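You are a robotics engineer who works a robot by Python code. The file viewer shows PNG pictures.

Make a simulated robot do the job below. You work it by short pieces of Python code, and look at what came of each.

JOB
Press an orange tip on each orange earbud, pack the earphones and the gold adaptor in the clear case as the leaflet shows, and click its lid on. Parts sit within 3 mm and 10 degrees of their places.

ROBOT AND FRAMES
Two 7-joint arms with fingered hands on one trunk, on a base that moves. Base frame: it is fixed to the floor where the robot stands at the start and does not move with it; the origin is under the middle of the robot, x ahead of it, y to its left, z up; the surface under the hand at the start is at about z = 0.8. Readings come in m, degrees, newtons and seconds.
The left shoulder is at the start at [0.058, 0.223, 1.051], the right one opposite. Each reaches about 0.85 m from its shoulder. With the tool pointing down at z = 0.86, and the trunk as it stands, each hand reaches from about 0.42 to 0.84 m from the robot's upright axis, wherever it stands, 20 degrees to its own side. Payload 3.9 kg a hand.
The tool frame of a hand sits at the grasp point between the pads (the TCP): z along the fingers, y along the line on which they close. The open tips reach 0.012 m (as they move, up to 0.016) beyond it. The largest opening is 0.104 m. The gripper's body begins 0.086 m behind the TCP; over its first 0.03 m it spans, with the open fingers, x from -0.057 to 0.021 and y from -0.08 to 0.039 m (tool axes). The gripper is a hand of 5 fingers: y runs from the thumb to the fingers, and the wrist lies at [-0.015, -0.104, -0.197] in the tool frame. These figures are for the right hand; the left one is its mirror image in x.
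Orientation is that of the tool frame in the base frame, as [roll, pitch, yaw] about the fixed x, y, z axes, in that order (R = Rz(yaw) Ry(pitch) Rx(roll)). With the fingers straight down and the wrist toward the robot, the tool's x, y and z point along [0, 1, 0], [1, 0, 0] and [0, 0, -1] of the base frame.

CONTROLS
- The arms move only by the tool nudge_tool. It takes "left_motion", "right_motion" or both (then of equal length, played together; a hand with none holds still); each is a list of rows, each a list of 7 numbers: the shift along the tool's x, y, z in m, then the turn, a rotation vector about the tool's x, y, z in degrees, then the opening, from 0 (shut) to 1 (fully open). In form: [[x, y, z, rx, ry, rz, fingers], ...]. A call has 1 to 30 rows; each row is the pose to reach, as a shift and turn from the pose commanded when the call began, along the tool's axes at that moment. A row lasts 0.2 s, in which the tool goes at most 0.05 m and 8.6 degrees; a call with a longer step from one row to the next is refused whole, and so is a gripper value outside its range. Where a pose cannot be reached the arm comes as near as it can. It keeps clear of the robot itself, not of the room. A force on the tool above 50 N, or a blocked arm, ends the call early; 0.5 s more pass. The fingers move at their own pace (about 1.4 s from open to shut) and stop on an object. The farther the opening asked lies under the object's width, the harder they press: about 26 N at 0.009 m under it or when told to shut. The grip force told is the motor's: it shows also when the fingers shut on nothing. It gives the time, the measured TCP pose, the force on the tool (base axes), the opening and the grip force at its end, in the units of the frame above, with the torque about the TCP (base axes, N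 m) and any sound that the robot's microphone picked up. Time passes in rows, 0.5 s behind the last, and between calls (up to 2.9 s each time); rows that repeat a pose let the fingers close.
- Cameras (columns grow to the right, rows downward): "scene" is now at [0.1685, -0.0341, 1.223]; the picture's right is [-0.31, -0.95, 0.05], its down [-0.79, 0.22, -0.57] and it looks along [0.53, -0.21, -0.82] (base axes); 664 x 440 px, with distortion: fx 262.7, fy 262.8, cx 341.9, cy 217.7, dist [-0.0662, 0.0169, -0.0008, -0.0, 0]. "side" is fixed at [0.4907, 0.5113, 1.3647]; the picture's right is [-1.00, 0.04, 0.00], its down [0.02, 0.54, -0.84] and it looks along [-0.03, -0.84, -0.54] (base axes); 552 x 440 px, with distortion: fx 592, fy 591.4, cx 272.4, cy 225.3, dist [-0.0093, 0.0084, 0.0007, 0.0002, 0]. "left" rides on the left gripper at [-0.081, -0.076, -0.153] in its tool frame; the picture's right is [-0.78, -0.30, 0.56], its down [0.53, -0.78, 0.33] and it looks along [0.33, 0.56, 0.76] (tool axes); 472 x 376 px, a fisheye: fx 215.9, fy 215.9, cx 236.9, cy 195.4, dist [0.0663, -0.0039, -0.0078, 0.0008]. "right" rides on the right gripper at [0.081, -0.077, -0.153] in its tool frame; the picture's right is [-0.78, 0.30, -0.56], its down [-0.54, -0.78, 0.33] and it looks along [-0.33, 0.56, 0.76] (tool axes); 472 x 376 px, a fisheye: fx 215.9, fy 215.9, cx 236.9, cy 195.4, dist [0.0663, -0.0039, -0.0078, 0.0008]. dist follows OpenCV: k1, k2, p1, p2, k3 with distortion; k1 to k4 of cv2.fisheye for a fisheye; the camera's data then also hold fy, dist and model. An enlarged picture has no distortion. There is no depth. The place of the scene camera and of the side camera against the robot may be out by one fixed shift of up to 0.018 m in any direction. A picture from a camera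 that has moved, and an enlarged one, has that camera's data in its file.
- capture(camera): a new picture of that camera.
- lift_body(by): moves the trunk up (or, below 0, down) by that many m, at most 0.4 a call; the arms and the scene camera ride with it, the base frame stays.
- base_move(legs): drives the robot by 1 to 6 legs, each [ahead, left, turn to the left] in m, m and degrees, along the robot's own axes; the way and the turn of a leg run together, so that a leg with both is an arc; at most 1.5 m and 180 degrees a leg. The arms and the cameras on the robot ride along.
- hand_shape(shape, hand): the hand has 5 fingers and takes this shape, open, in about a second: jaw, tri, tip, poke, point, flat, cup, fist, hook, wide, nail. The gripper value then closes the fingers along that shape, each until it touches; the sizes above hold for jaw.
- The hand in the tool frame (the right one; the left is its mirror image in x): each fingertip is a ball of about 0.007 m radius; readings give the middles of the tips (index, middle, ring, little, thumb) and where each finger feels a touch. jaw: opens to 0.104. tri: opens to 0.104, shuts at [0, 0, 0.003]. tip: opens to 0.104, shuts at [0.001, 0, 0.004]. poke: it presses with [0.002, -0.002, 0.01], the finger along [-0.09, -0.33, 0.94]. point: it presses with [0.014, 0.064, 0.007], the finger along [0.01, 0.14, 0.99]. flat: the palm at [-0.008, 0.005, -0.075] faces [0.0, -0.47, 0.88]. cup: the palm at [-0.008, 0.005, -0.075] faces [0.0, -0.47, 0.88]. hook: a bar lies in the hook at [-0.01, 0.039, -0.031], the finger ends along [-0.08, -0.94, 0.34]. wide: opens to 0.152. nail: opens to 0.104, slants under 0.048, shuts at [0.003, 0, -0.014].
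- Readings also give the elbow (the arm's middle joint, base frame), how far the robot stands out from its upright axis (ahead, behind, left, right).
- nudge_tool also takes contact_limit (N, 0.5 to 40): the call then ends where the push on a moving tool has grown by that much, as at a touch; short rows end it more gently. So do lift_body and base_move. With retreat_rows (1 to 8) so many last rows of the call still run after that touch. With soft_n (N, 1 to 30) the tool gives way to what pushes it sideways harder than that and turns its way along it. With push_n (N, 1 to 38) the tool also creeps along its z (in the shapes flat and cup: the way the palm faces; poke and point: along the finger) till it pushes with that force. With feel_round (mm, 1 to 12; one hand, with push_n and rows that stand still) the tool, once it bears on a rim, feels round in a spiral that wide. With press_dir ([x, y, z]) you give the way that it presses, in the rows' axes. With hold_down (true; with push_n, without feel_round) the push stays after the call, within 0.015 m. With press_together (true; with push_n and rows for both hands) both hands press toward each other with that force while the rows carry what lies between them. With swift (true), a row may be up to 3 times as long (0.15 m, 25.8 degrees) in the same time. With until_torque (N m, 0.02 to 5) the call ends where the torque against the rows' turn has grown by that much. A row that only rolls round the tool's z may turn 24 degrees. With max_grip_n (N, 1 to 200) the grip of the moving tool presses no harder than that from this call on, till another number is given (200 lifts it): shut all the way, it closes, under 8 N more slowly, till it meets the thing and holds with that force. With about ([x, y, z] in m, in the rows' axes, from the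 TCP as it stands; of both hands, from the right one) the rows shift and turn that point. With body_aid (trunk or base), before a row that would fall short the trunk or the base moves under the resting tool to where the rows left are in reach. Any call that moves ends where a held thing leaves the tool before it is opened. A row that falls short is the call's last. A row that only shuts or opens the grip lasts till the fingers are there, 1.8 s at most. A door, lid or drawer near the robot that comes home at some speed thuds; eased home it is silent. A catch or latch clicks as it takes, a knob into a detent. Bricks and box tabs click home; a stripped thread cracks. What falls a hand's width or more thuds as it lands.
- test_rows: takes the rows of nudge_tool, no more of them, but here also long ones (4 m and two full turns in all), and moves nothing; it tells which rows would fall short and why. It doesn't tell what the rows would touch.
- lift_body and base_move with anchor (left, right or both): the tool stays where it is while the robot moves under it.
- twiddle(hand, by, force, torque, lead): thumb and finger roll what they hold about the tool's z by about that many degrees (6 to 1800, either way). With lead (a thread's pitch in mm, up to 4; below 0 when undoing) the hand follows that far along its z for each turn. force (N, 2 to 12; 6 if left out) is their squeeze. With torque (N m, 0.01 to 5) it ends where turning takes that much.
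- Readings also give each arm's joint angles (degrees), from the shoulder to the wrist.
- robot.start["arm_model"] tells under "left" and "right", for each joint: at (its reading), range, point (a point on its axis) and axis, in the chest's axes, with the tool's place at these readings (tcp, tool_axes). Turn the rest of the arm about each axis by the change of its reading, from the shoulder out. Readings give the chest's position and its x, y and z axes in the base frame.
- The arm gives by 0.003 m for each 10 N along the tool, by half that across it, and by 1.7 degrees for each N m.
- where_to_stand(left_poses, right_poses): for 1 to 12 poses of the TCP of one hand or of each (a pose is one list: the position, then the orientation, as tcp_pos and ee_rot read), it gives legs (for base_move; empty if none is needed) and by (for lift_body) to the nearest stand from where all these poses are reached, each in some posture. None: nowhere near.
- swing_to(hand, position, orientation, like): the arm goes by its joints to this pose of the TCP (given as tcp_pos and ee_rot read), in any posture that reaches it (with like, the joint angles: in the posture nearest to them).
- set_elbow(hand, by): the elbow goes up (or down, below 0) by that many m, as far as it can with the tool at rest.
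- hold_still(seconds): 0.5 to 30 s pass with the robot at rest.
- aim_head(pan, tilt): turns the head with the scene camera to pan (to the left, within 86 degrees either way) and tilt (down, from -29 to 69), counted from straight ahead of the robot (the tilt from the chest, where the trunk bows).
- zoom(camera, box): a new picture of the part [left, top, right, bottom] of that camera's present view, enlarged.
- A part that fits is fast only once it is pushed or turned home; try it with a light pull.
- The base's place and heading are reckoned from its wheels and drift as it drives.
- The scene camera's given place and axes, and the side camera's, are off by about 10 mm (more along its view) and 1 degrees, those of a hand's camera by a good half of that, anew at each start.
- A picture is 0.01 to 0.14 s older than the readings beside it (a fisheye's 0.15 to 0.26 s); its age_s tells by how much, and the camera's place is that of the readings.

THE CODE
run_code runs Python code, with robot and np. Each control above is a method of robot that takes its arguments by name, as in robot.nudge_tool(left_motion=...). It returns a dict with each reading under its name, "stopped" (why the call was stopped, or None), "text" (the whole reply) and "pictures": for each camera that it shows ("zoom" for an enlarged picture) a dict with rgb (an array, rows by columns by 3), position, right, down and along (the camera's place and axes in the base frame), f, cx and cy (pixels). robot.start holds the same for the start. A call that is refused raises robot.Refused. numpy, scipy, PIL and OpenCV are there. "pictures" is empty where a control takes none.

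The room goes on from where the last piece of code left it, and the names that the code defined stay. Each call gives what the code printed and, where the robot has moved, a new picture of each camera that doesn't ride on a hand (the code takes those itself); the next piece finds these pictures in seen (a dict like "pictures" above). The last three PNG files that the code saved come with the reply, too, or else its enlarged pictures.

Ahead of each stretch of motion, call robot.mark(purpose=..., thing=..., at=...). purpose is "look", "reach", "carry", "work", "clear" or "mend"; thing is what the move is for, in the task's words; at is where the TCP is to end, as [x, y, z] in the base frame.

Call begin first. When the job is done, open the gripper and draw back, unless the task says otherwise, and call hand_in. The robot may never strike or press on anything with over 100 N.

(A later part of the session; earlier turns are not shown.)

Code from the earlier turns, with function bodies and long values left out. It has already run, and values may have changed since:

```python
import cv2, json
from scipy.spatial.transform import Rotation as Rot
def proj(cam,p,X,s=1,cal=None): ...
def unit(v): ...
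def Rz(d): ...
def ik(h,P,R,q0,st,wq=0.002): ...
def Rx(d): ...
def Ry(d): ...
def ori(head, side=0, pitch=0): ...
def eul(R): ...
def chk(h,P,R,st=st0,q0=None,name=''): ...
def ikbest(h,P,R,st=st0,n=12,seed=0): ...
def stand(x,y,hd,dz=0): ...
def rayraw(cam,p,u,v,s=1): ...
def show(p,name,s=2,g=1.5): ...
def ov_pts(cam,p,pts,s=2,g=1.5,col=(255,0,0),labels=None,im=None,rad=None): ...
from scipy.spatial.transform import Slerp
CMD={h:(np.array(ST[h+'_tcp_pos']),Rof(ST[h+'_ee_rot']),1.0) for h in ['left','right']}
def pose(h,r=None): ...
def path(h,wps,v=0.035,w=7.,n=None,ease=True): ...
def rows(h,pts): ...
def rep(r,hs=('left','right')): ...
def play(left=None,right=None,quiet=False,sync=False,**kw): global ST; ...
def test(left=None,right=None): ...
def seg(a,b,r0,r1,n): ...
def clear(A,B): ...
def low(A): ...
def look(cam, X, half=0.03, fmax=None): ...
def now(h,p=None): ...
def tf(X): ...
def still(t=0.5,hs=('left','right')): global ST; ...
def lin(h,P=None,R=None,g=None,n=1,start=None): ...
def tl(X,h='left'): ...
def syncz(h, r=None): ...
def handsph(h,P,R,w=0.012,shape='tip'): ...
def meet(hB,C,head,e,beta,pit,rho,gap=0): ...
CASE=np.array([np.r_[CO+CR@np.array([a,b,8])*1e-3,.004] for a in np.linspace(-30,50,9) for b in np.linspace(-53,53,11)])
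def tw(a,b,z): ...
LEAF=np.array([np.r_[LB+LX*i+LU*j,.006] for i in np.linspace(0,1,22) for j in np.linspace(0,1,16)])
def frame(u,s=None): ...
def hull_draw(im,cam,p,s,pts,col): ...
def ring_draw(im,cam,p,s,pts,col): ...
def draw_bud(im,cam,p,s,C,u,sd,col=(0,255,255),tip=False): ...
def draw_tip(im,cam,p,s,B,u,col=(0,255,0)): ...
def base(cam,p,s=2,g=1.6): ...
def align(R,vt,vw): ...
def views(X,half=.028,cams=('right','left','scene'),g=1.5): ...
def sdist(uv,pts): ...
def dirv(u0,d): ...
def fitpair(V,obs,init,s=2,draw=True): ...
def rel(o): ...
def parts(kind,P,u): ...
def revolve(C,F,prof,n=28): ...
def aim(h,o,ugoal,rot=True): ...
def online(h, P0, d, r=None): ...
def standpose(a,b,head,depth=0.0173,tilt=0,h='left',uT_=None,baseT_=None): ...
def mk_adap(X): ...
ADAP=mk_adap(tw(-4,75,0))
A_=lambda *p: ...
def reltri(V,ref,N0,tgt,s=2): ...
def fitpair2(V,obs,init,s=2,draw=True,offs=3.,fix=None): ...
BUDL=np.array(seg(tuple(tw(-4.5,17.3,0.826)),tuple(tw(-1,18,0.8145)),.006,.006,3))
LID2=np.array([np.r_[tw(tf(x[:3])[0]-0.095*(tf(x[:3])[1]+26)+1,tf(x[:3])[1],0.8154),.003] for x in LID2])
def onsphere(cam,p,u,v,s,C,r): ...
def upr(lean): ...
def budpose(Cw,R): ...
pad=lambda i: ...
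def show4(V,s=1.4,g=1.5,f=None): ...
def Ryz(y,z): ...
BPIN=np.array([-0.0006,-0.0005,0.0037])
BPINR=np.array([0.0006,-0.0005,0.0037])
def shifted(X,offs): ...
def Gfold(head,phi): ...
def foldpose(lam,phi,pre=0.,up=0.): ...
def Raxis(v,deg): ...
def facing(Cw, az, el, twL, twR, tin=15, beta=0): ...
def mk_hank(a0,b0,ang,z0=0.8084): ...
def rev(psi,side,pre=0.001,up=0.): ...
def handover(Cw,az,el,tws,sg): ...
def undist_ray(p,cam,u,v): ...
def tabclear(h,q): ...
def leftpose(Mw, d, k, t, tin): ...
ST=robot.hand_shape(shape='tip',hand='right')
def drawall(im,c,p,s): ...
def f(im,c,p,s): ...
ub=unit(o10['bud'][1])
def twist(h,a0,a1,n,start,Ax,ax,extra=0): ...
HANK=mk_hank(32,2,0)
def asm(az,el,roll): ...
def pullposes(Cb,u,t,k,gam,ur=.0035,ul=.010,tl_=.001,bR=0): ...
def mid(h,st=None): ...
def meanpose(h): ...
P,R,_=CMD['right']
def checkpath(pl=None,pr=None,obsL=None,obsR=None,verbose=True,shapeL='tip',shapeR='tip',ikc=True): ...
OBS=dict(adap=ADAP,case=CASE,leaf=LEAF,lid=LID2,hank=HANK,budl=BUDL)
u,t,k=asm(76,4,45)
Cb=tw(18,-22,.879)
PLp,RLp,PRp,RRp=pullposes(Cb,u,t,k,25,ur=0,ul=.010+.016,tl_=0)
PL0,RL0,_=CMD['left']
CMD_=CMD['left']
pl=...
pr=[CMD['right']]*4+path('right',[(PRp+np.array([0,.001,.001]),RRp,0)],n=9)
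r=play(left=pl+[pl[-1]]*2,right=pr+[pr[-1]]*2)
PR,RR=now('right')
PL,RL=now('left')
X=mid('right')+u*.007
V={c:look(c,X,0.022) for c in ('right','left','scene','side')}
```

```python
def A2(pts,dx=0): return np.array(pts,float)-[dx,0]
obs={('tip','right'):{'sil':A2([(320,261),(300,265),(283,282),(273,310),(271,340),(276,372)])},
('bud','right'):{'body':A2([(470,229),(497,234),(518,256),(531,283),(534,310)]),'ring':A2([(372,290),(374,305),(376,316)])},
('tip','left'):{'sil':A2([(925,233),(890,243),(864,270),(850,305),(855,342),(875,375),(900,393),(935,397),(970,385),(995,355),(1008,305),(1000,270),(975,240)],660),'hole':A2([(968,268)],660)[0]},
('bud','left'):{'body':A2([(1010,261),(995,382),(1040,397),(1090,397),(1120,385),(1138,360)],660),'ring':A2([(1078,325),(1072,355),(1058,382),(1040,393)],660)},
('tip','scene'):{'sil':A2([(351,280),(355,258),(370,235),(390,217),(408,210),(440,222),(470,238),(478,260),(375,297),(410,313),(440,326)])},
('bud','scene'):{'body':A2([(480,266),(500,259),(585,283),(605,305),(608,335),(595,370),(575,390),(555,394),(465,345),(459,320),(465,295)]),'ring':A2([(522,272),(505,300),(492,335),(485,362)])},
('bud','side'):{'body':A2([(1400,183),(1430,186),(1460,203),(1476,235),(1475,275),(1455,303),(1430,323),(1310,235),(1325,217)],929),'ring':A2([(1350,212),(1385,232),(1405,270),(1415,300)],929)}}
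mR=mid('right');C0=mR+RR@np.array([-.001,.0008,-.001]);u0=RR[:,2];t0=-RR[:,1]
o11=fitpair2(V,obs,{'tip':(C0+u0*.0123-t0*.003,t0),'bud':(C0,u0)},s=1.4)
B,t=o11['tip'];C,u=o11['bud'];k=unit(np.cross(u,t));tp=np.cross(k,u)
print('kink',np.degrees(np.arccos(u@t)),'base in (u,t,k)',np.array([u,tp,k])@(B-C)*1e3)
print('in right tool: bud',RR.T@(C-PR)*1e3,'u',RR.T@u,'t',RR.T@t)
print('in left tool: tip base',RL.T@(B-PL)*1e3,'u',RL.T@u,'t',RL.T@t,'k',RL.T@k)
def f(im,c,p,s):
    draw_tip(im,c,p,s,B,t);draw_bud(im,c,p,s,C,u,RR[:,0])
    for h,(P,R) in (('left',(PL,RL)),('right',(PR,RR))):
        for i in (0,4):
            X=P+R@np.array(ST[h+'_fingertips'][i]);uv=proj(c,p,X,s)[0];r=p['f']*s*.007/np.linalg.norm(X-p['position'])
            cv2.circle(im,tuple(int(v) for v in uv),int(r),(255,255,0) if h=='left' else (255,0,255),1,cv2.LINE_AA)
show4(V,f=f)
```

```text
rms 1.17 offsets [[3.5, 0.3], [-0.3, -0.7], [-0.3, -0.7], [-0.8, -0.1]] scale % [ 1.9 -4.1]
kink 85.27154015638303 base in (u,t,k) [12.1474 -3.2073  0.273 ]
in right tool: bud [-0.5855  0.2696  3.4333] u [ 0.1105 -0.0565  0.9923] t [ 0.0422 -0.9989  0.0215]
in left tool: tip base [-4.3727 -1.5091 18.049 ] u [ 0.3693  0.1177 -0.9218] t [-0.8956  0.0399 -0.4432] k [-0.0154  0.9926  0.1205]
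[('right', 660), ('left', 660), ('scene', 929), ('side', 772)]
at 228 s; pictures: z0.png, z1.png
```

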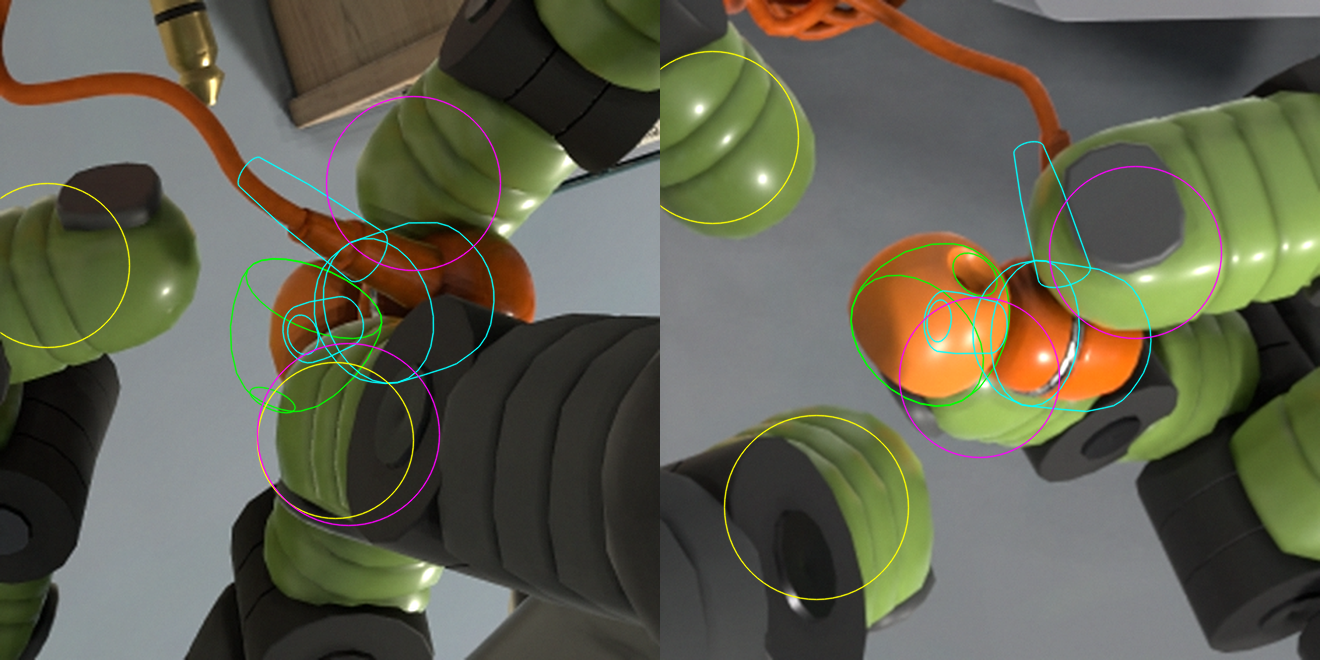

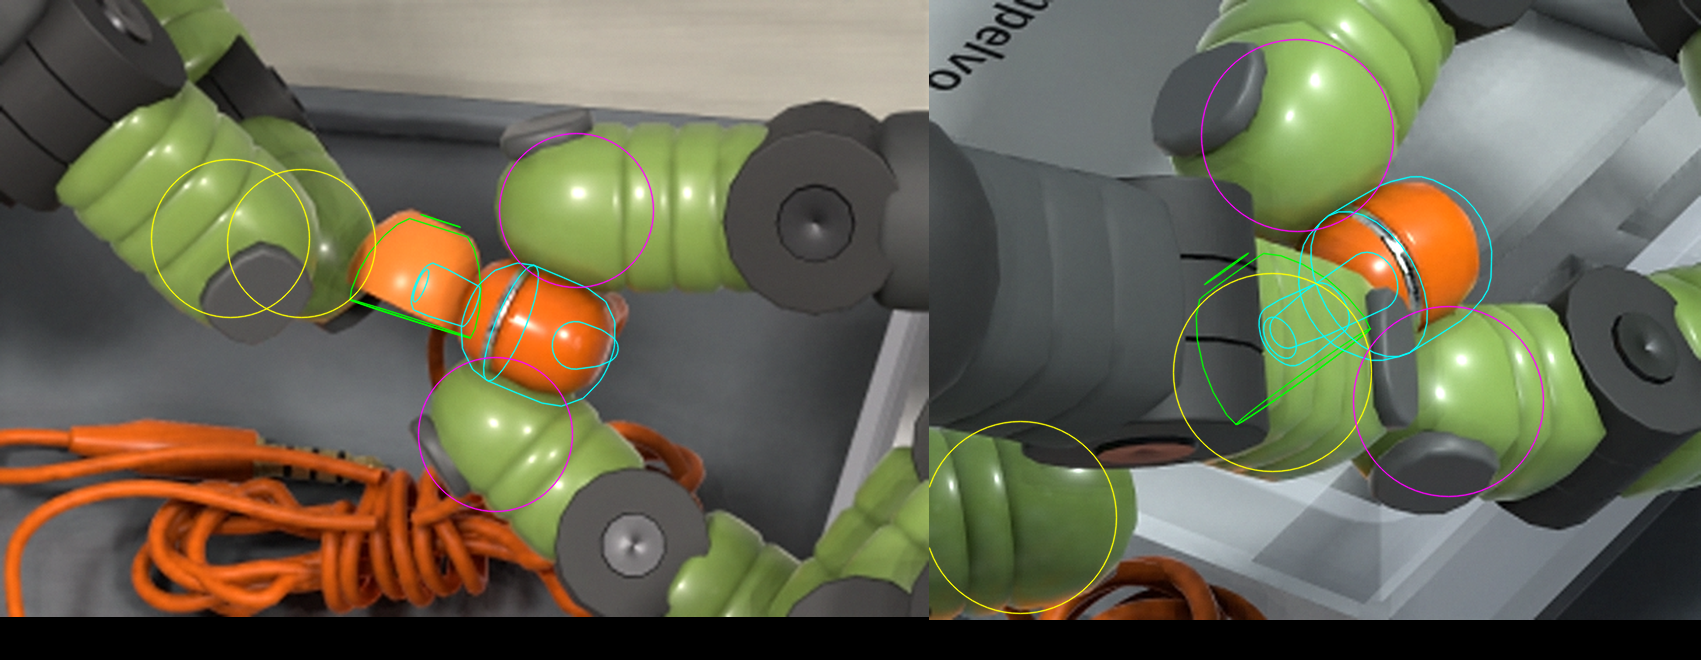

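```python
PLg,RLg,_,_=pullposes(C,u,tp,k,22,ul=.0100,tl_=-.0003)
offL=CMD['left'][0]-PL;print(offL*1e3,(PLg-PL)*1e3)
pl=lin('left',PLg+offL*.5,RLg,.12,n=4)
checkpath(pl,None,OBS,OBS)
pl+=[pl[-1]]+[(pl[-1][0],pl[-1][1],0.)]*3
r=play(left=pl,max_grip_n=12)
print(r['right_wrist_force'],r['right_grasp_force'],r['right_fingertips'][0],r['right_fingertips'][4])
PR,RR=now('right');PL,RL=now('left');X=mid('right')+u*.006
print('left mid in (u,t,k)',np.array([u,tp,k])@(mid('left')-C)*1e3,'right mid',np.array([u,tp,k])@(mid('right')-C)*1e3)
V={c:look(c,X,0.022) for c in ('right','left','scene','side')};show4(V)
```

```text
[-0.153  -0.6076 -0.5789] [-10.5476 -13.4547  -1.1621]
4 rows {'l-adap': (26.0, 0), 'l-case': (44.7, 3), 'l-leaf': (62.3, 3), 'l-lid': (65.2, 3), 'l-hank': (19.6, 3), 'l-budl': (37.6, 3), 'l-low': (29.5, 3), 'l-ikerr': (-0.0, 3), 'l-margin': (22.4, 3), 'l-tab': (124.0, 3), 'hands': (3.6, 3)} {'left': [87, -1, -72, 50, 114, -80, 50], 'right': [30, 60, -20, 111, 120, -60, 169]}
left [ 0.4879 -0.1621  0.8793] [-110.9   38.5  106.1] dev mm [-0.7  0.4 -0.6] deg 0.3 F [-1.6, -2.7, 0.0] w 0.0066 g 11.7
    q [ 87   0 -72  51 114 -80  51] idx [-0.0008, 0.0078, 0.0037] th [-0.0008, -0.009, 0.0015]
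  > left_mean force: [-0.73, -0.39, 0.13]
  > left_touch: [[0.0003, 0.0053, 0.0014], -, -, -, [-0.0002, -0.0053, -0.0003]]
  > right_mean force: [0.9, 0.5, 0.36]
  > right_touch: [[0.001, 0.0071, 0.0053], -, -, -, [-0.0006, -0.0044, 0.004]]
  > left joints allow a turn about the tool's z of: [80.0, -40.0]
[2.8, 2.0, 0.4] 8.8 [0.0012, 0.0104, 0.0047] [-0.0008, -0.0101, 0.004]
left mid in (u,t,k) [10.8465 -0.3004  0.4142] right mid [ 2.2047 -0.0368  3.1731]
[('right', 660), ('left', 660), ('scene', 929), ('side', 772)]
at 231 s; pictures: scene, side, z0.png, z1.png
```

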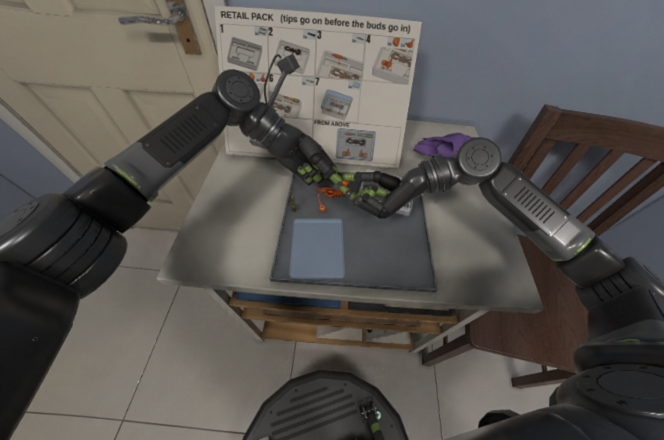

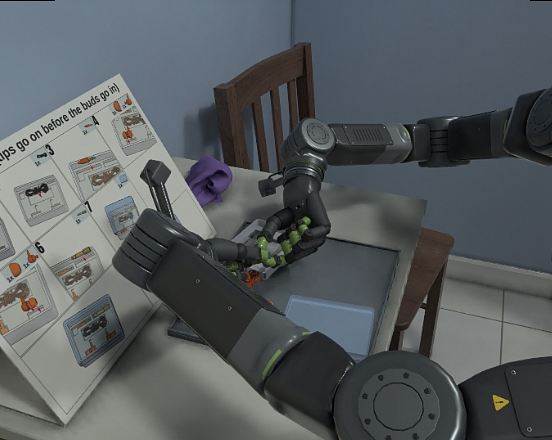

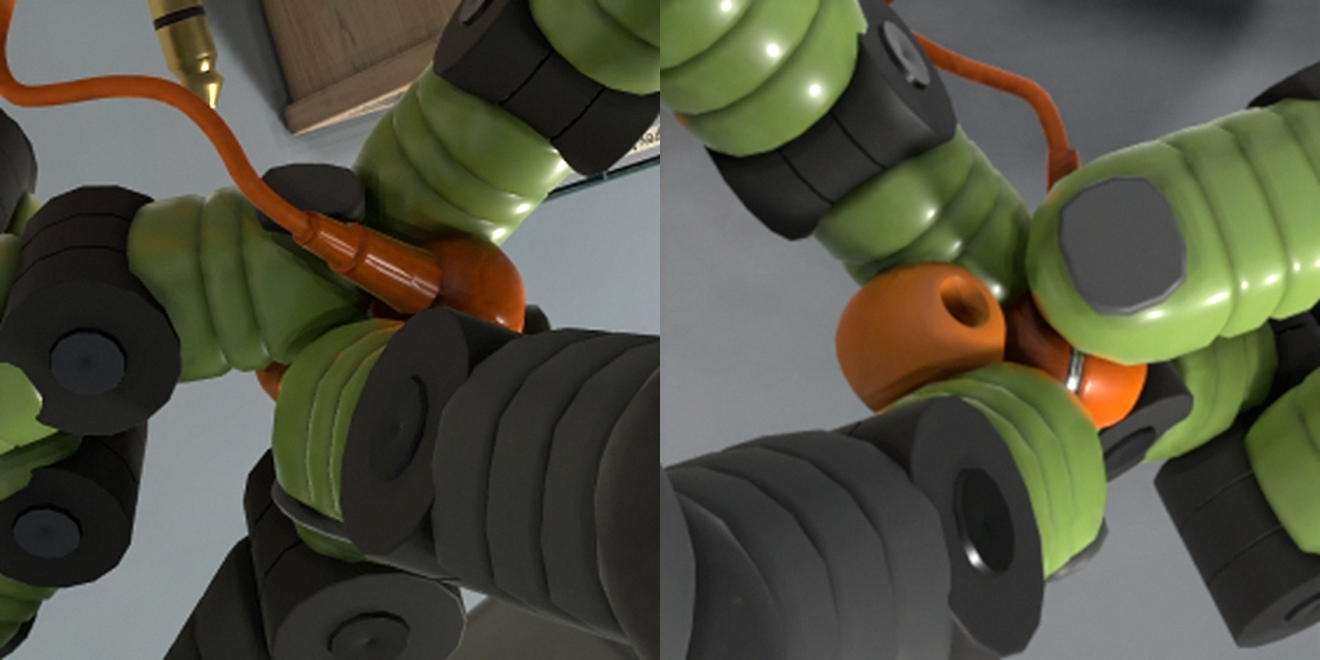

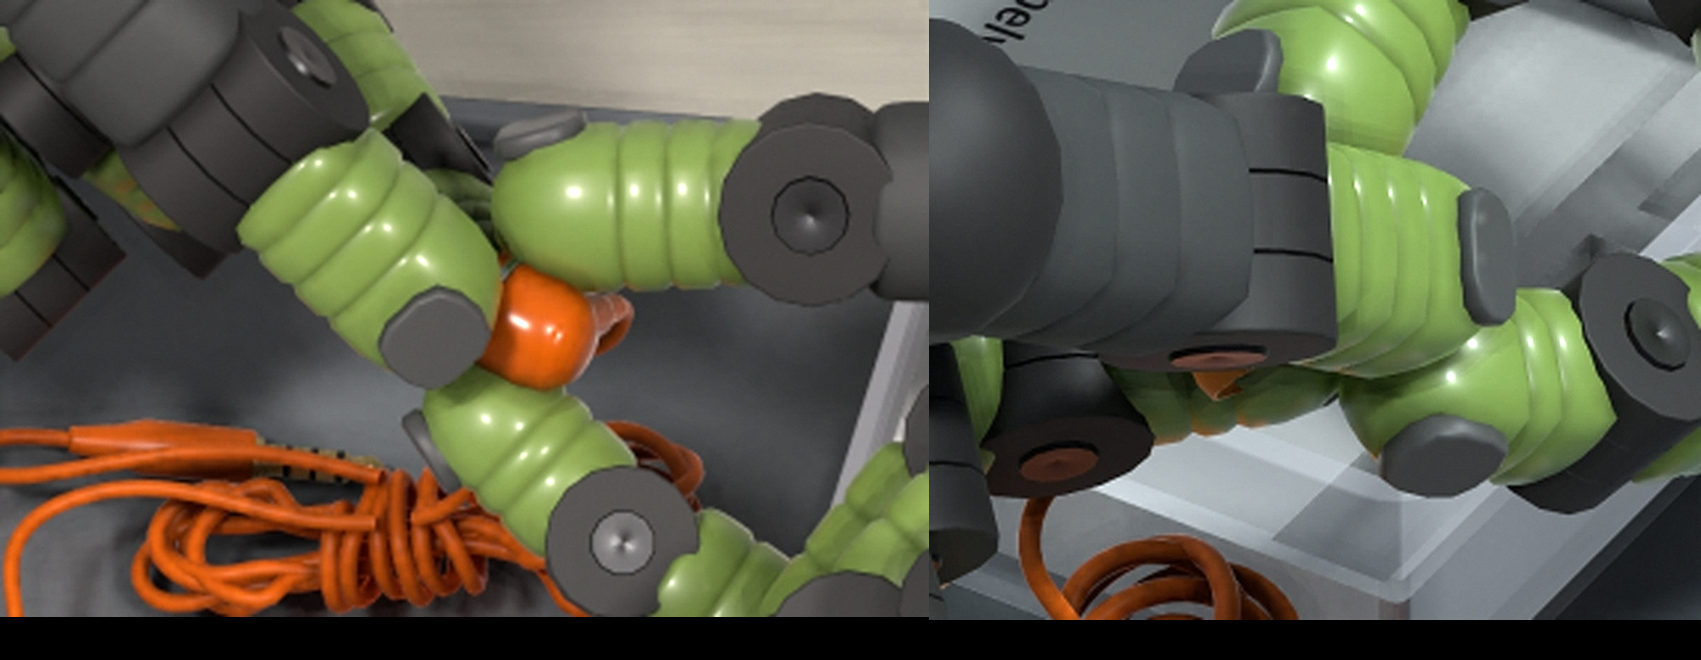

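```python
P,R,_=CMD['right']
pr=[(P,R,.10),(P+u*.001,R,.10),(P+u*.002,R,.10),(P+u*.002,R,.10)]+[(P+u*.002,R,0.)]*3
r=play(left=[CMD['left']]*7,right=pr,max_grip_n=14)
PR,RR=now('right');PL,RL=now('left');X=mid('right')+u*.006
print('left mid in (u,t,k)',np.array([u,tp,k])@(mid('left')-C)*1e3,'right mid',np.array([u,tp,k])@(mid('right')-C)*1e3)
V={c:look(c,X,0.022) for c in ('right','left','scene','side')};show4(V)
```

```text
left [ 0.4879 -0.1617  0.8796] [-111.    38.5  106.1] dev mm [-0.7  0.8 -0.3] deg 0.2 F [1.8, -0.2, 0.2] w 0.0057 g 14.2
    q [ 87   0 -72  51 114 -80  51] idx [-0.0017, 0.0073, 0.0037] th [-0.0001, -0.0082, 0.0016]
right [ 0.4792 -0.1733  0.8775] [-84.5  44.5 -33.4] dev mm [ 0.8 -1.7 -2. ] deg 0.5 F [-0.7, 0.2, 1.2] w 0.0041 g 6.3
    q [ 31  60 -21 111 120 -60 169] idx [0.001, 0.0098, 0.0055] th [0.0003, -0.0112, 0.0022]
  > left_mean force: [0.75, 0.05, -0.06]
  > left_touch: [[-0.0006, 0.0063, 0.0043], -, -, -, [-0.0001, -0.0038, 0.0015]]
  > right_mean force: [-0.73, -0.23, -0.01]
  > right_touch: [[0.0023, 0.0061, 0.005], -, -, -, [-0.0002, -0.0054, 0.0038]]
  > left joints allow a turn about the tool's z of: [80.0, -40.0]
  > right joints allow a turn about the tool's z of: [50.0, -360.0]
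left mid in (u,t,k) [11.1339 -0.7216  0.7584] right mid [3.3762 1.4563 2.5486]
[('right', 660), ('left', 660), ('scene', 929), ('side', 772)]
at 234 s; pictures: scene, side, z0.png, z1.png
```

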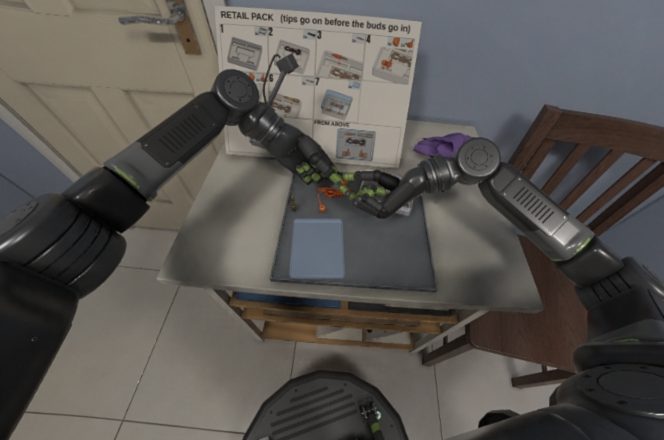

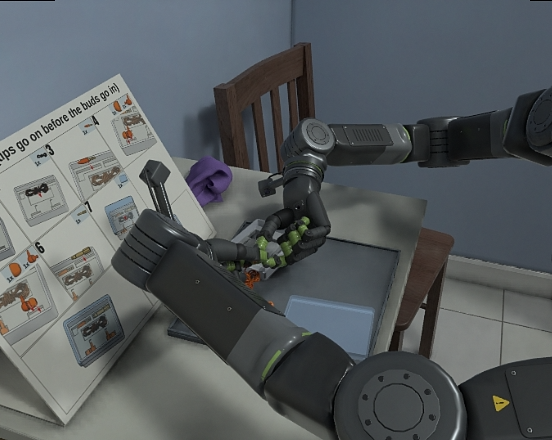

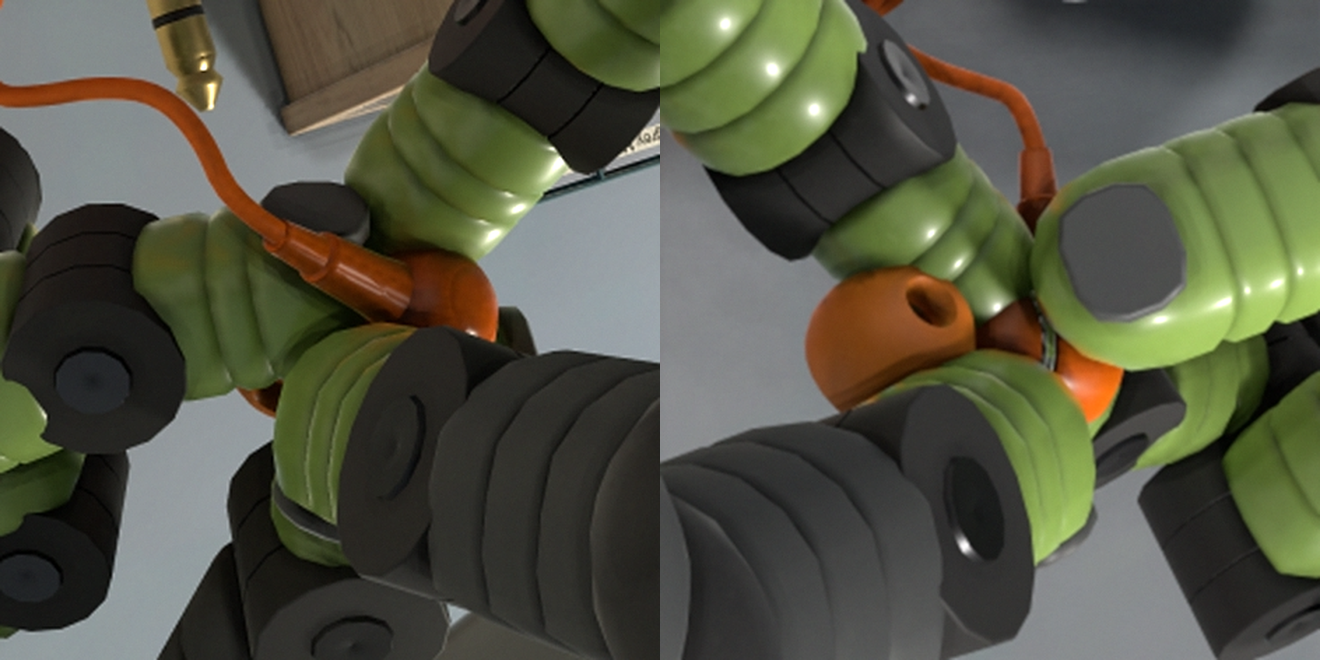

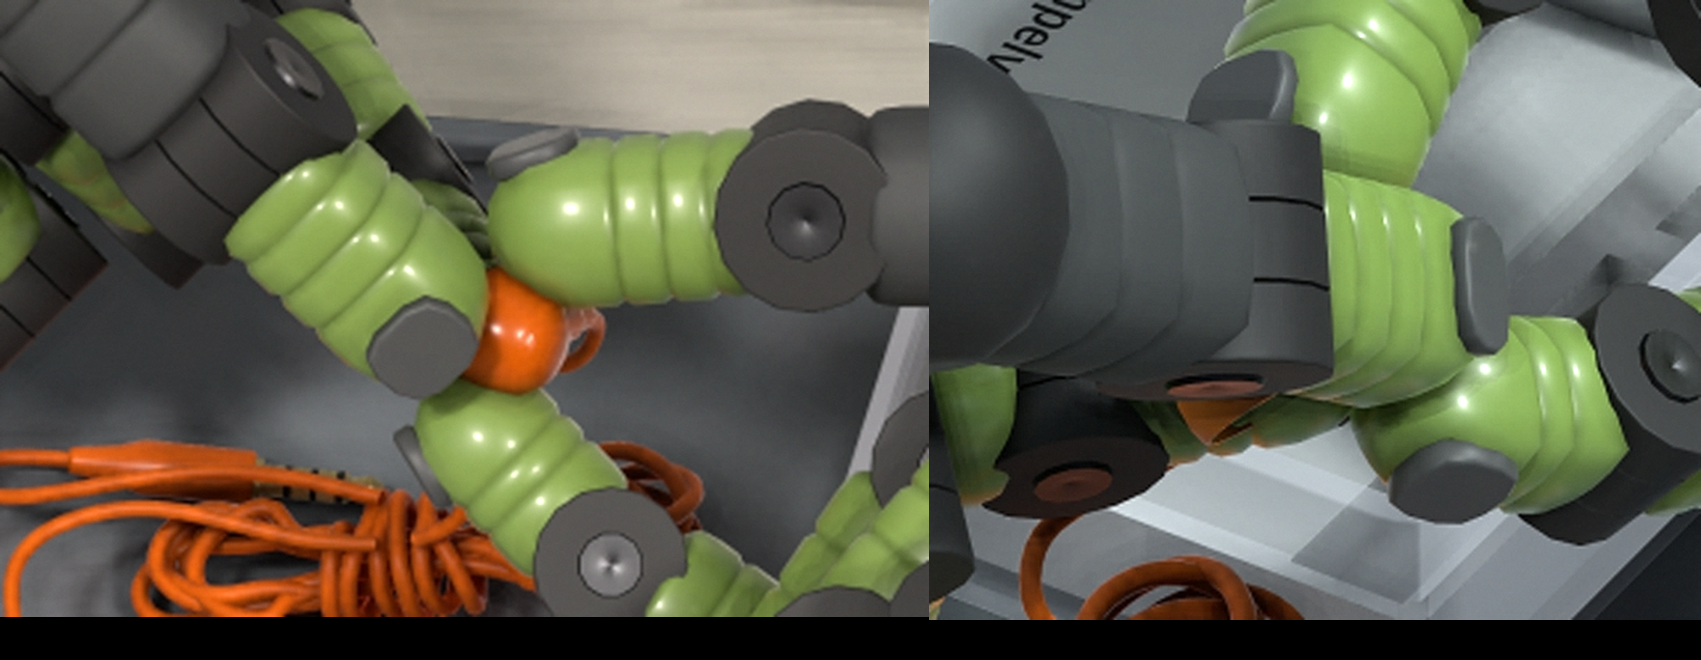

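```python
SL=CMD['left'];SR=CMD['right']
for d in (.016,.03,.04):
    checkpath([(SL[0]+u*d,SL[1],0)],[(SR[0]-u*d*.8,SR[1],0)],OBS,OBS)
pl=[SL]*2+lin('left',SL[0]+u*.017,n=8);pr=[SR]*2+lin('right',SR[0]-u*.013,n=8)
r=play(left=pl+[pl[-1]]*2,right=pr+[pr[-1]]*2,max_grip_n=200)
PR,RR=now('right');PL,RL=now('left');X=mid('right')+u*.006
print('left mid in (u,t,k)',np.array([u,tp,k])@(mid('left')-C)*1e3,'right mid',np.array([u,tp,k])@(mid('right')-C)*1e3)
V={c:look(c,X,0.022) for c in ('right','left','scene','side')};show4(V)
print(CMD['left'][0]-SL[0],CMD['right'][0]-SR[0])
```

```text
1 rows {'l-adap': (28.5, 0), 'l-case': (58.3, 0), 'l-leaf': (57.4, 0), 'l-lid': (71.2, 0), 'l-hank': (27.8, 0), 'l-budl': (47.9, 0), 'l-low': (30.0, 0), 'l-ikerr': (-0.0, 0), 'l-margin': (22.6, 0), 'l-tab': (127.0, 0), 'r-adap': (94.9, 0), 'r-case': (27.6, 0), 'r-leaf': (79.6, 0), 'r-lid': (38.5, 0), 'r-hank': (47.9, 0), 'r-budl': (52.5, 0), 'r-low': (25.0, 0), 'r-ikerr': (-0.0, 0), 'r-margin': (16.0, 0), 'r-tab': (102.0, 0), 'hands': (22.9, 0)} {'left': [88, 0, -71, 47, 115, -82, 48], 'right': [46, 73, -46, 112, 137, -49, 156]}
1 rows {'l-adap': (29.8, 0), 'l-case': (69.3, 0), 'l-leaf': (53.3, 0), 'l-lid': (77.2, 0), 'l-hank': (36.0, 0), 'l-budl': (49.0, 0), 'l-low': (30.4, 0), 'l-ikerr': (-0.0, 0), 'l-margin': (22.5, 0), 'l-tab': (130.0, 0), 'r-adap': (104.8, 0), 'r-case': (29.1, 0), 'r-leaf': (89.3, 0), 'r-lid': (44.0, 0), 'r-hank': (51.9, 0), 'r-budl': (59.5, 0), 'r-low': (24.7, 0), 'r-ikerr': (-0.0, 0), 'r-margin': (17.1, 0), 'r-tab': (101.0, 0), 'hands': (46.9, 0)} {'left': [88, -1, -71, 44, 115, -83, 46], 'right': [42, 74, -42, 113, 138, -50, 155]}
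1 rows {'l-adap': (33.5, 0), 'l-case': (77.6, 0), 'l-leaf': (50.0, 0), 'l-lid': (82.5, 0), 'l-hank': (42.6, 0), 'l-budl': (51.7, 0), 'l-low': (30.7, 0), 'l-ikerr': (-0.0, 0), 'l-margin': (22.3, 0), 'l-tab': (132.0, 0), 'r-adap': (112.0, 0), 'r-case': (30.4, 0), 'r-leaf': (96.2, 0), 'r-lid': (48.0, 0), 'r-hank': (54.9, 0), 'r-budl': (65.0, 0), 'r-low': (24.4, 0), 'r-ikerr': (-0.0, 0), 'r-margin': (18.1, 0), 'r-tab': (101.0, 0), 'hands': (64.5, 0)} {'left': [89, -1, -71, 42, 116, -84, 44], 'right': [38, 75, -38, 113, 139, -50, 154]}
left [ 0.4956 -0.1558  0.8799] [-111.    38.5  106.1] dev mm [0. 0. 0.] deg 0.0 F [0.3, 0.0, 0.1] w 0.0036 g 26.3
    q [ 87   0 -71  50 114 -81  49] idx [-0.0028, 0.0055, 0.003] th [0.0019, -0.0075, 0.0006]
right [ 0.4733 -0.1793  0.8781] [-84.5  44.6 -33.6] dev mm [0. 0. 0.] deg 0.0 F [0.5, 0.3, -0.5] w 0.0 g 26.2
    q [ 29  61 -19 112 121 -60 168] idx [0.0023, 0.0039, 0.0038] th [0.0003, -0.0051, 0.0015]
  > left_touch: [[-0.0009, 0.0046, 0.0026], -, -, -, [-0.0002, -0.0039, 0.001]]
  > left joints allow a turn about the tool's z of: [70.0, -30.0]
  > right joints allow a turn about the tool's z of: [50.0, -360.0]
  > stopped in row 8 (right hand): the held thing left the tool; the commanded pose is now the measured one
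STOPPED stopped in row 8 (right hand): the held thing left the tool; the commanded pose is now the measured one
left mid in (u,t,k) [20.8429 -0.6477  1.722 ] right mid [-6.0079  0.4044  3.1404]
[('right', 660), ('left', 660), ('scene', 929), ('side', 772)]
[0.007  0.0067 0.    ] [-0.0051 -0.0077 -0.0014]
at 236 s; pictures: scene, side, z0.png, z1.png
```

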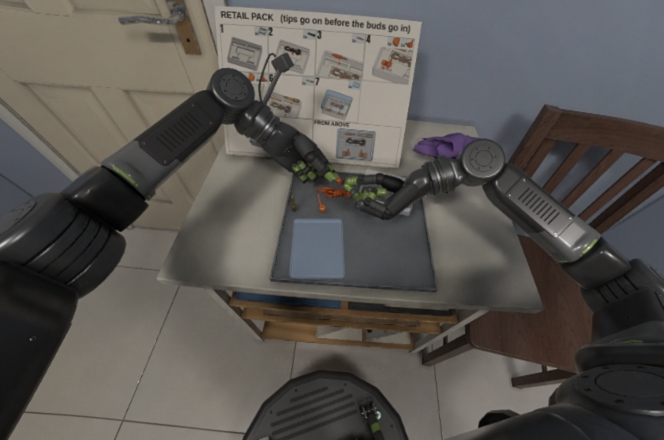

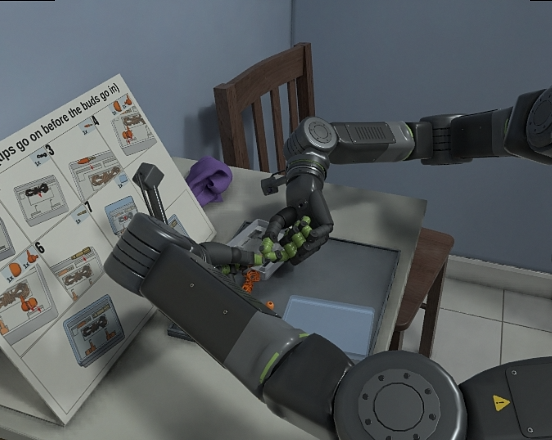

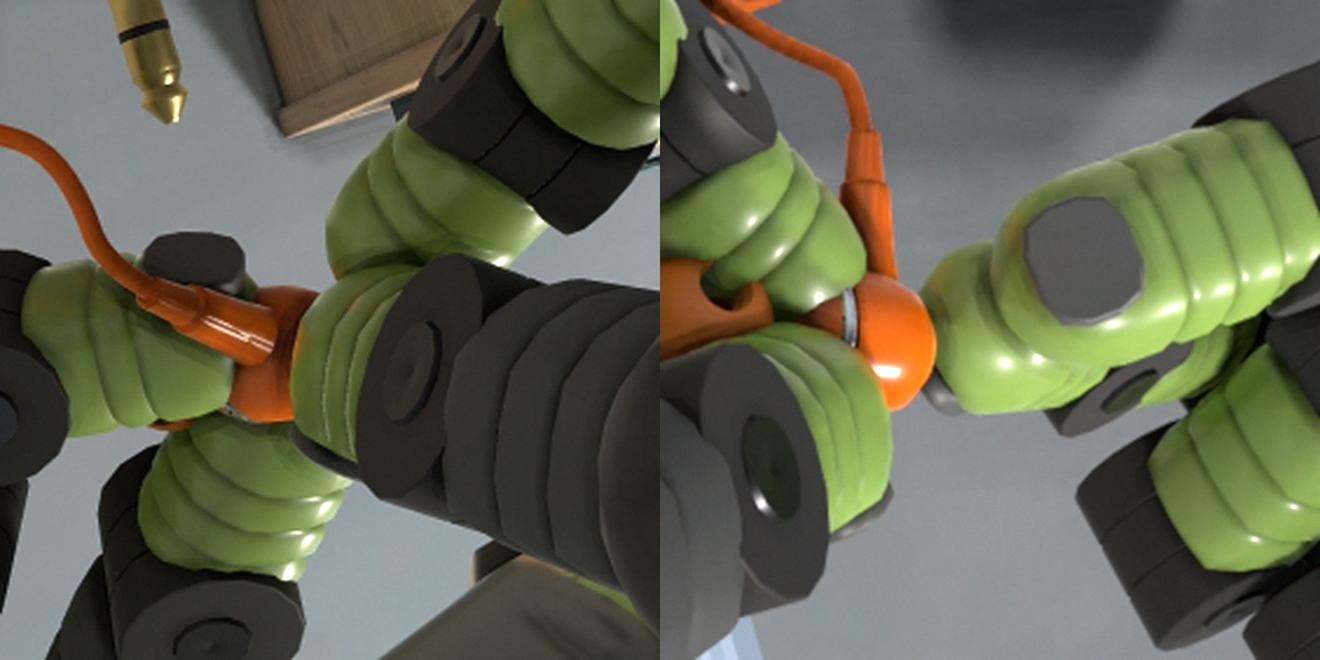

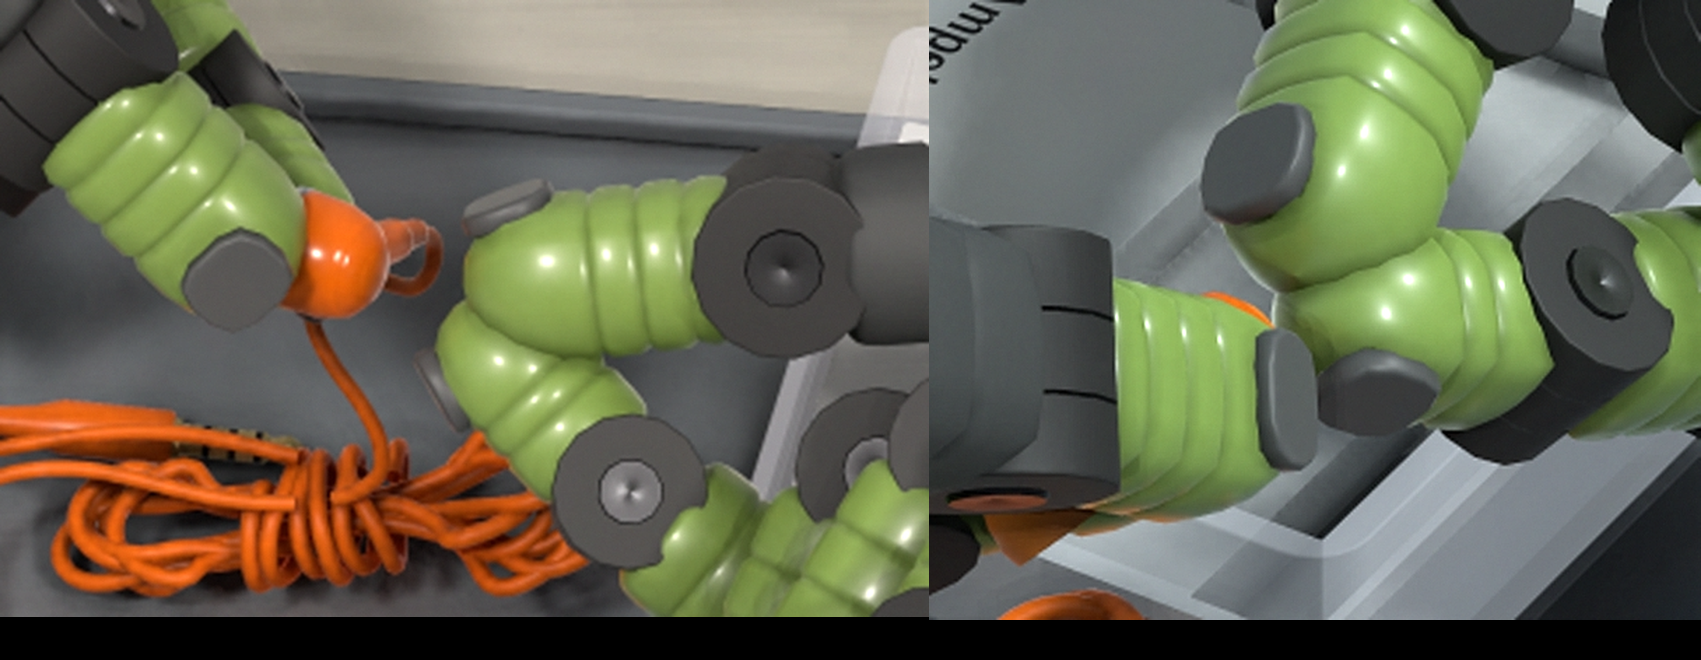

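```python
def leverposes(Cb,u,t,k,psi=0,ur=-.001,ul=.0140,sg=-1):
    RRp=np.c_[k,-t,u];PRp=Cb+u*ur-RRp@np.array([.0008,-.0008,.0035])
    zl=Raxis(t,psi)@(-u);yl=sg*t;RLp=np.c_[np.cross(yl,zl),yl,zl]
    PLp=Cb+u*.0123+t*.0012-zl*(ul-.0123)-RLp@np.array([-.0008,-.0005,.0035])
    return PLp,RLp,PRp,RRp
qL=np.array(ST['left_joint angles']);qR=np.array(ST['right_joint angles'])
out=[]
for az in (60,75,90,100):
  for el in (0,10,20):
    for roll in (-15,0,15,30):
      u_,t_,k_=asm(az,el,roll)
      for cb in ((18,-22,.880),):
        Cb=tw(*cb)
        PLp,RLp,PRp,RRp=leverposes(Cb,u_,t_,k_)
        cr=min(min(clear(handsph('right',PRp-t_*d,RRp,.008),o)[0] for o in (CASE,LEAF,LID2)) for d in (0,.012))
        if cr<4: continue
        qr,e3,e4,m2=ik('right',PRp,RRp,qR,ST)
        if e3>1 or tabclear('right',qr)<30: continue
        for psi in (-20,0,20):
            PLp,RLp,_,_=leverposes(Cb,u_,t_,k_,psi)
            cl=min(min(clear(handsph('left',PLp+u_*d,RLp,.014),o)[0] for o in (ADAP,LEAF,LID2,HANK,BUDL)) for d in (0,.015))
            if cl<5: continue
            ql,e1,e2,m1=ik('left',PLp,RLp,qL,ST)
            if e1>1: continue
            out.append((az,el,roll,cb,psi,cr,cl,round(m1),round(m2),tabclear('left',ql),tabclear('right',qr),ql.round().astype(int).tolist()))
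for o in out: print(*o)
```

```text
60 10 15 (18, -22, 0.88) 20 16.5 17.8 23 0 163 98 [95, 0, -82, 53, 120, -87, 116]
60 10 30 (18, -22, 0.88) 20 13.8 30.6 14 16 184 93 [99, -9, -88, 37, 126, -98, 120]
60 20 30 (18, -22, 0.88) 20 8.4 38.1 15 18 207 55 [103, -8, -92, 45, 123, -94, 126]
75 10 15 (18, -22, 0.88) 0 10.2 15.3 18 20 159 100 [94, -5, -82, 42, 125, -94, 109]
75 10 15 (18, -22, 0.88) 20 10.2 13.8 32 20 169 100 [95, 9, -85, 72, 118, -71, 136]
75 10 30 (18, -22, 0.88) 0 16.5 10.1 5 24 167 93 [96, -18, -85, 15, 128, -110, 109]
75 10 30 (18, -22, 0.88) 20 16.5 15.9 26 24 179 93 [98, 3, -87, 60, 125, -83, 141]
75 20 15 (18, -22, 0.88) 0 6.3 28.1 18 24 186 59 [99, -5, -87, 45, 123, -93, 113]
75 20 15 (18, -22, 0.88) 20 6.3 24.9 30 24 203 59 [102, 7, -91, 74, 116, -71, 140]
75 20 30 (18, -22, 0.88) 0 5.8 28.1 8 29 187 36 [100, -15, -91, 25, 128, -106, 117]
75 20 30 (18, -22, 0.88) 20 5.8 28.0 24 29 214 36 [105, 1, -93, 62, 124, -82, 145]
at 236 s; pictures: none, as the robot has not moved
```

```python
obs={('bud','scene'):{'body':A2([(305,190),(330,194),(358,207),(378,228),(389,255),(383,288),(365,310),(340,319),(305,315)])},
('bud','left'):{'body':A2([(880,274),(905,284),(925,305),(934,335),(932,365),(918,395),(897,409)],660),'ring':A2([(848,292),(852,320),(853,342)],660)},
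('bud','right'):{'body':A2([(262,290),(290,286),(315,292),(250,418),(285,422)]),'ring':A2([(225,410)])},
('bud','side'):{'body':A2([(1208,293),(1240,299),(1268,322)],929)}}
C0=mid('left')-u*.008
o12=fitpair2(V,obs,{'bud':(C0,u)},s=1.4,offs=1.5)
C2,u2=o12['bud'];print('bud from right mid (u,t,k)',np.array([u,tp,k])@(C2-mid('right'))*1e3,'from left mid',np.array([u,tp,k])@(C2-mid('left'))*1e3,'u2',np.array([u,tp,k])@u2)
def fb(im,c,p,s):
    for h in ('left','right'):
        P,R=now(h)
        for i in (0,4):
            X=P+R@np.array(ST[h+'_fingertips'][i]);uv=proj(c,p,X,s)[0];r=p['f']*s*.007/np.linalg.norm(X-p['position'])
            cv2.circle(im,tuple(int(v) for v in uv),int(r),(255,255,0) if h=='left' else (255,0,255),1,cv2.LINE_AA)
def f(im,c,p,s):
    draw_bud(im,c,p,s,C2,u2,RR[:,0]);fb(im,c,p,s)
show4(V,f=f)
```

```text
rms 0.85 offsets [[2.4, -0.0], [-0.5, -0.4], [-1.0, -1.2], [-0.5, -0.2]] scale % [-5.  0.]
bud from right mid (u,t,k) [19.2291 -1.0005 -1.7968] from left mid [-7.6217  0.0516 -0.3784] u2 [ 0.982  -0.0794  0.1714]
[('right', 660), ('left', 660), ('scene', 929), ('side', 772)]
at 236 s; pictures: z0.png, z1.png
```

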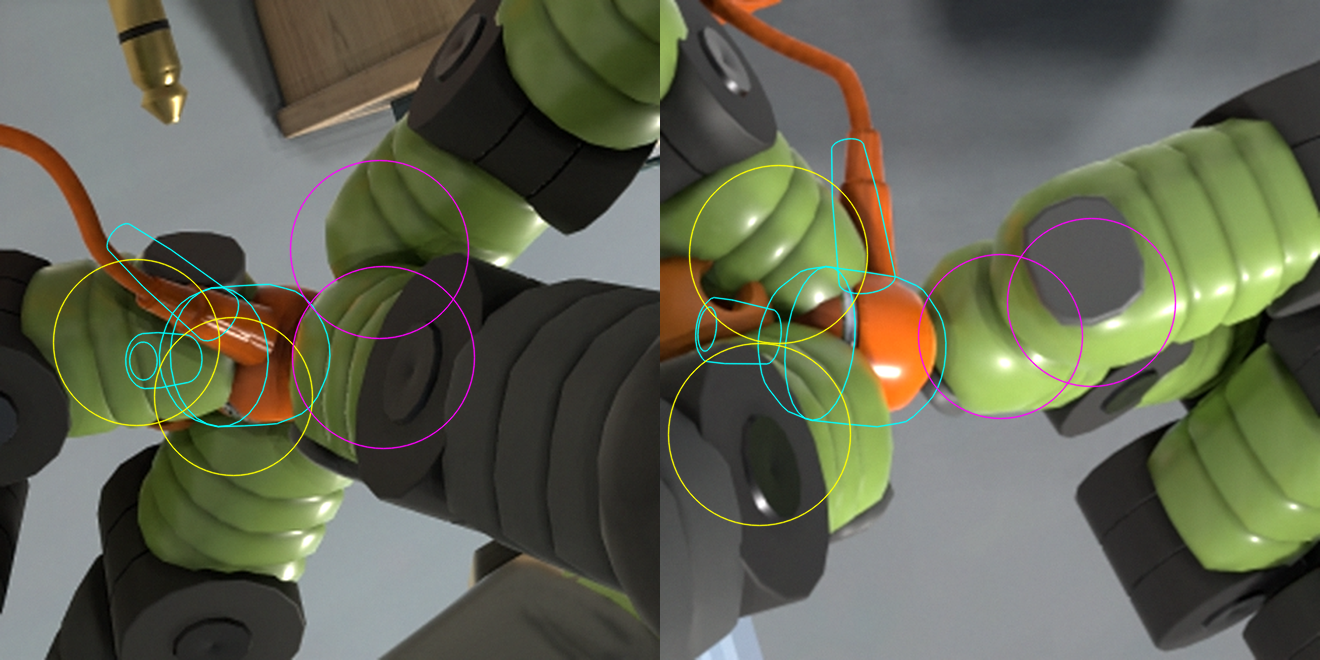

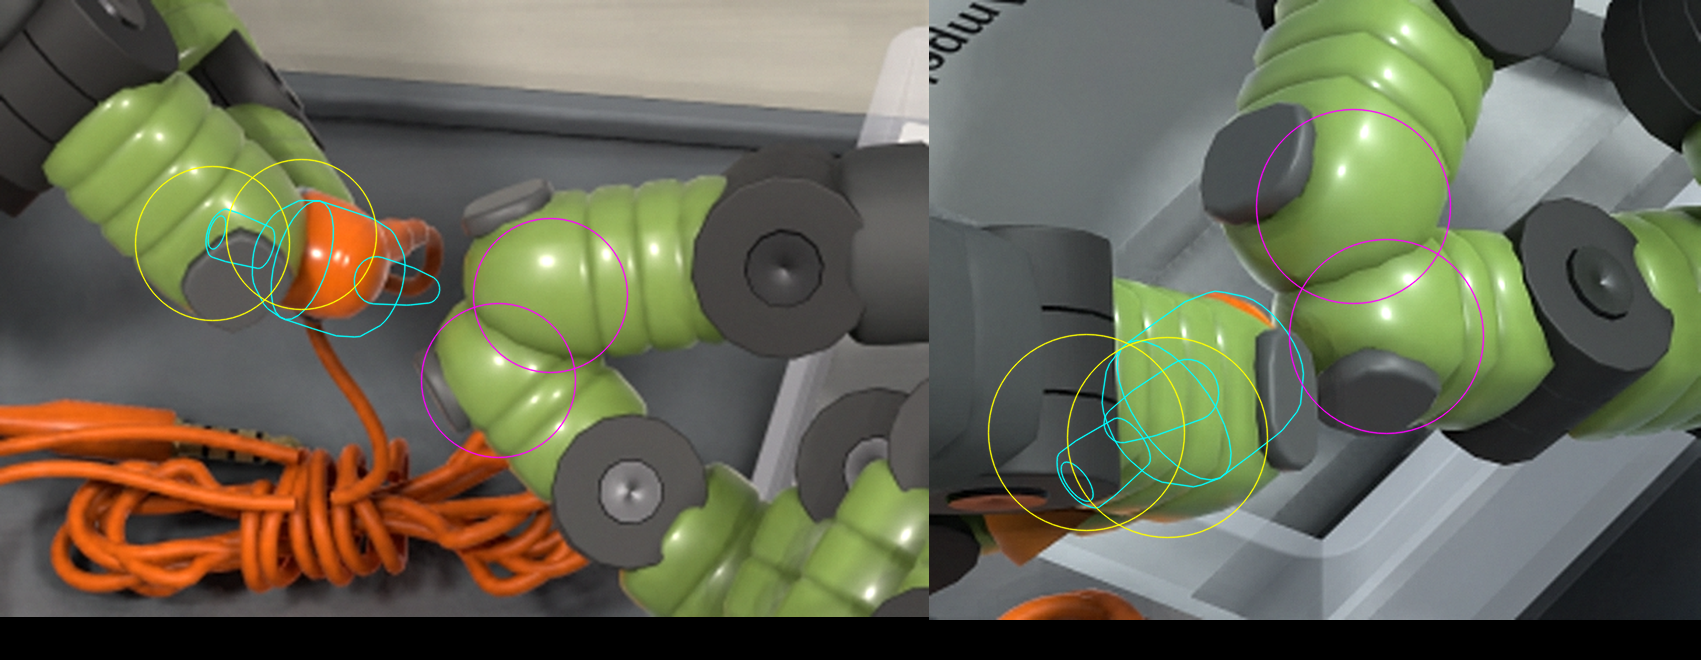

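```python
PR,RR=now('right');P,R,_=CMD['right']
tgt=C2-u*.0005+tp*.0003+k*.0006
Pg=P+(tgt-(PR+RR@np.array([.0005,-.0005,.0037])))
robot.mark(purpose='mend',thing='right earbud',at=Pg.tolist())
pr=[(P+(Pg-P)*s_,R,.11) for s_ in (.05,.2,.5,.8,1,1)]+[(Pg,R,0.)]*3
checkpath([CMD['left']],pr,OBS,OBS,ikc=False)
r=play(left=[CMD['left']]*9,right=pr,max_grip_n=9)
PR,RR=now('right');PL,RL=now('left');X=mid('right')+u*.006
print('left mid in (u,t,k)',np.array([u,tp,k])@(mid('left')-C2)*1e3,'right mid',np.array([u,tp,k])@(mid('right')-C2)*1e3)
V={c:look(c,X,0.022) for c in ('right','left','scene','side')};show4(V)
```

```text
9 rows {'l-adap': (29.6, 0), 'l-case': (53.5, 0), 'l-leaf': (58.8, 0), 'l-lid': (68.7, 0), 'l-hank': (23.5, 0), 'l-budl': (44.6, 0), 'l-low': (29.4, 0), 'r-adap': (75.4, 4), 'r-case': (16.4, 4), 'r-leaf': (62.6, 4), 'r-lid': (30.7, 4), 'r-hank': (37.3, 4), 'r-budl': (39.1, 4), 'r-low': (24.0, 0), 'hands': (1.1, 6)} {'left': [87, 0, -71, 50, 114, -81, 49], 'right': [29, 61, -19, 112, 121, -60, 168]}
left [ 0.4946 -0.1544  0.8793] [-111.    38.3  106. ] dev mm [-1.   1.4 -0.6] deg 0.2 F [1.4, -1.2, 0.1] w 0.0051 g 8.6
    q [ 87   0 -71  50 114 -81  49] idx [-0.0011, 0.0073, 0.004] th [-0.0012, -0.0077, 0.0022]
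right [ 0.487  -0.1659  0.8794] [-84.6  44.5 -33.4] dev mm [1.8 0.2 0.9] deg 0.3 F [-2.2, 1.3, 0.4] w 0.0047 g 8.8
    q [ 33  58 -22 111 118 -60 170] idx [0.0019, 0.0096, 0.0053] th [0.0, -0.0102, 0.0032]
  > left_mean force: [1.3, -0.2, 0.18]
  > left_touch: [[0.0001, 0.0064, 0.006], -, -, -, [-0.0013, -0.0043, 0.0029]]
  > right_mean force: [-1.28, -0.13, 0.4]
  > right_touch: [[0.0025, 0.0065, 0.0044], -, -, -, [-0.0007, -0.0061, 0.0027]]
  > left joints allow a turn about the tool's z of: [70.0, -30.0]
  > right joints allow a turn about the tool's z of: [50.0, -360.0]
left mid in (u,t,k) [ 6.19    0.9507 -0.0825] right mid [0.5985 1.3387 2.3272]
[('right', 660), ('left', 660), ('scene', 929), ('side', 772)]
at 240 s; pictures: scene, side, z0.png, z1.png
```

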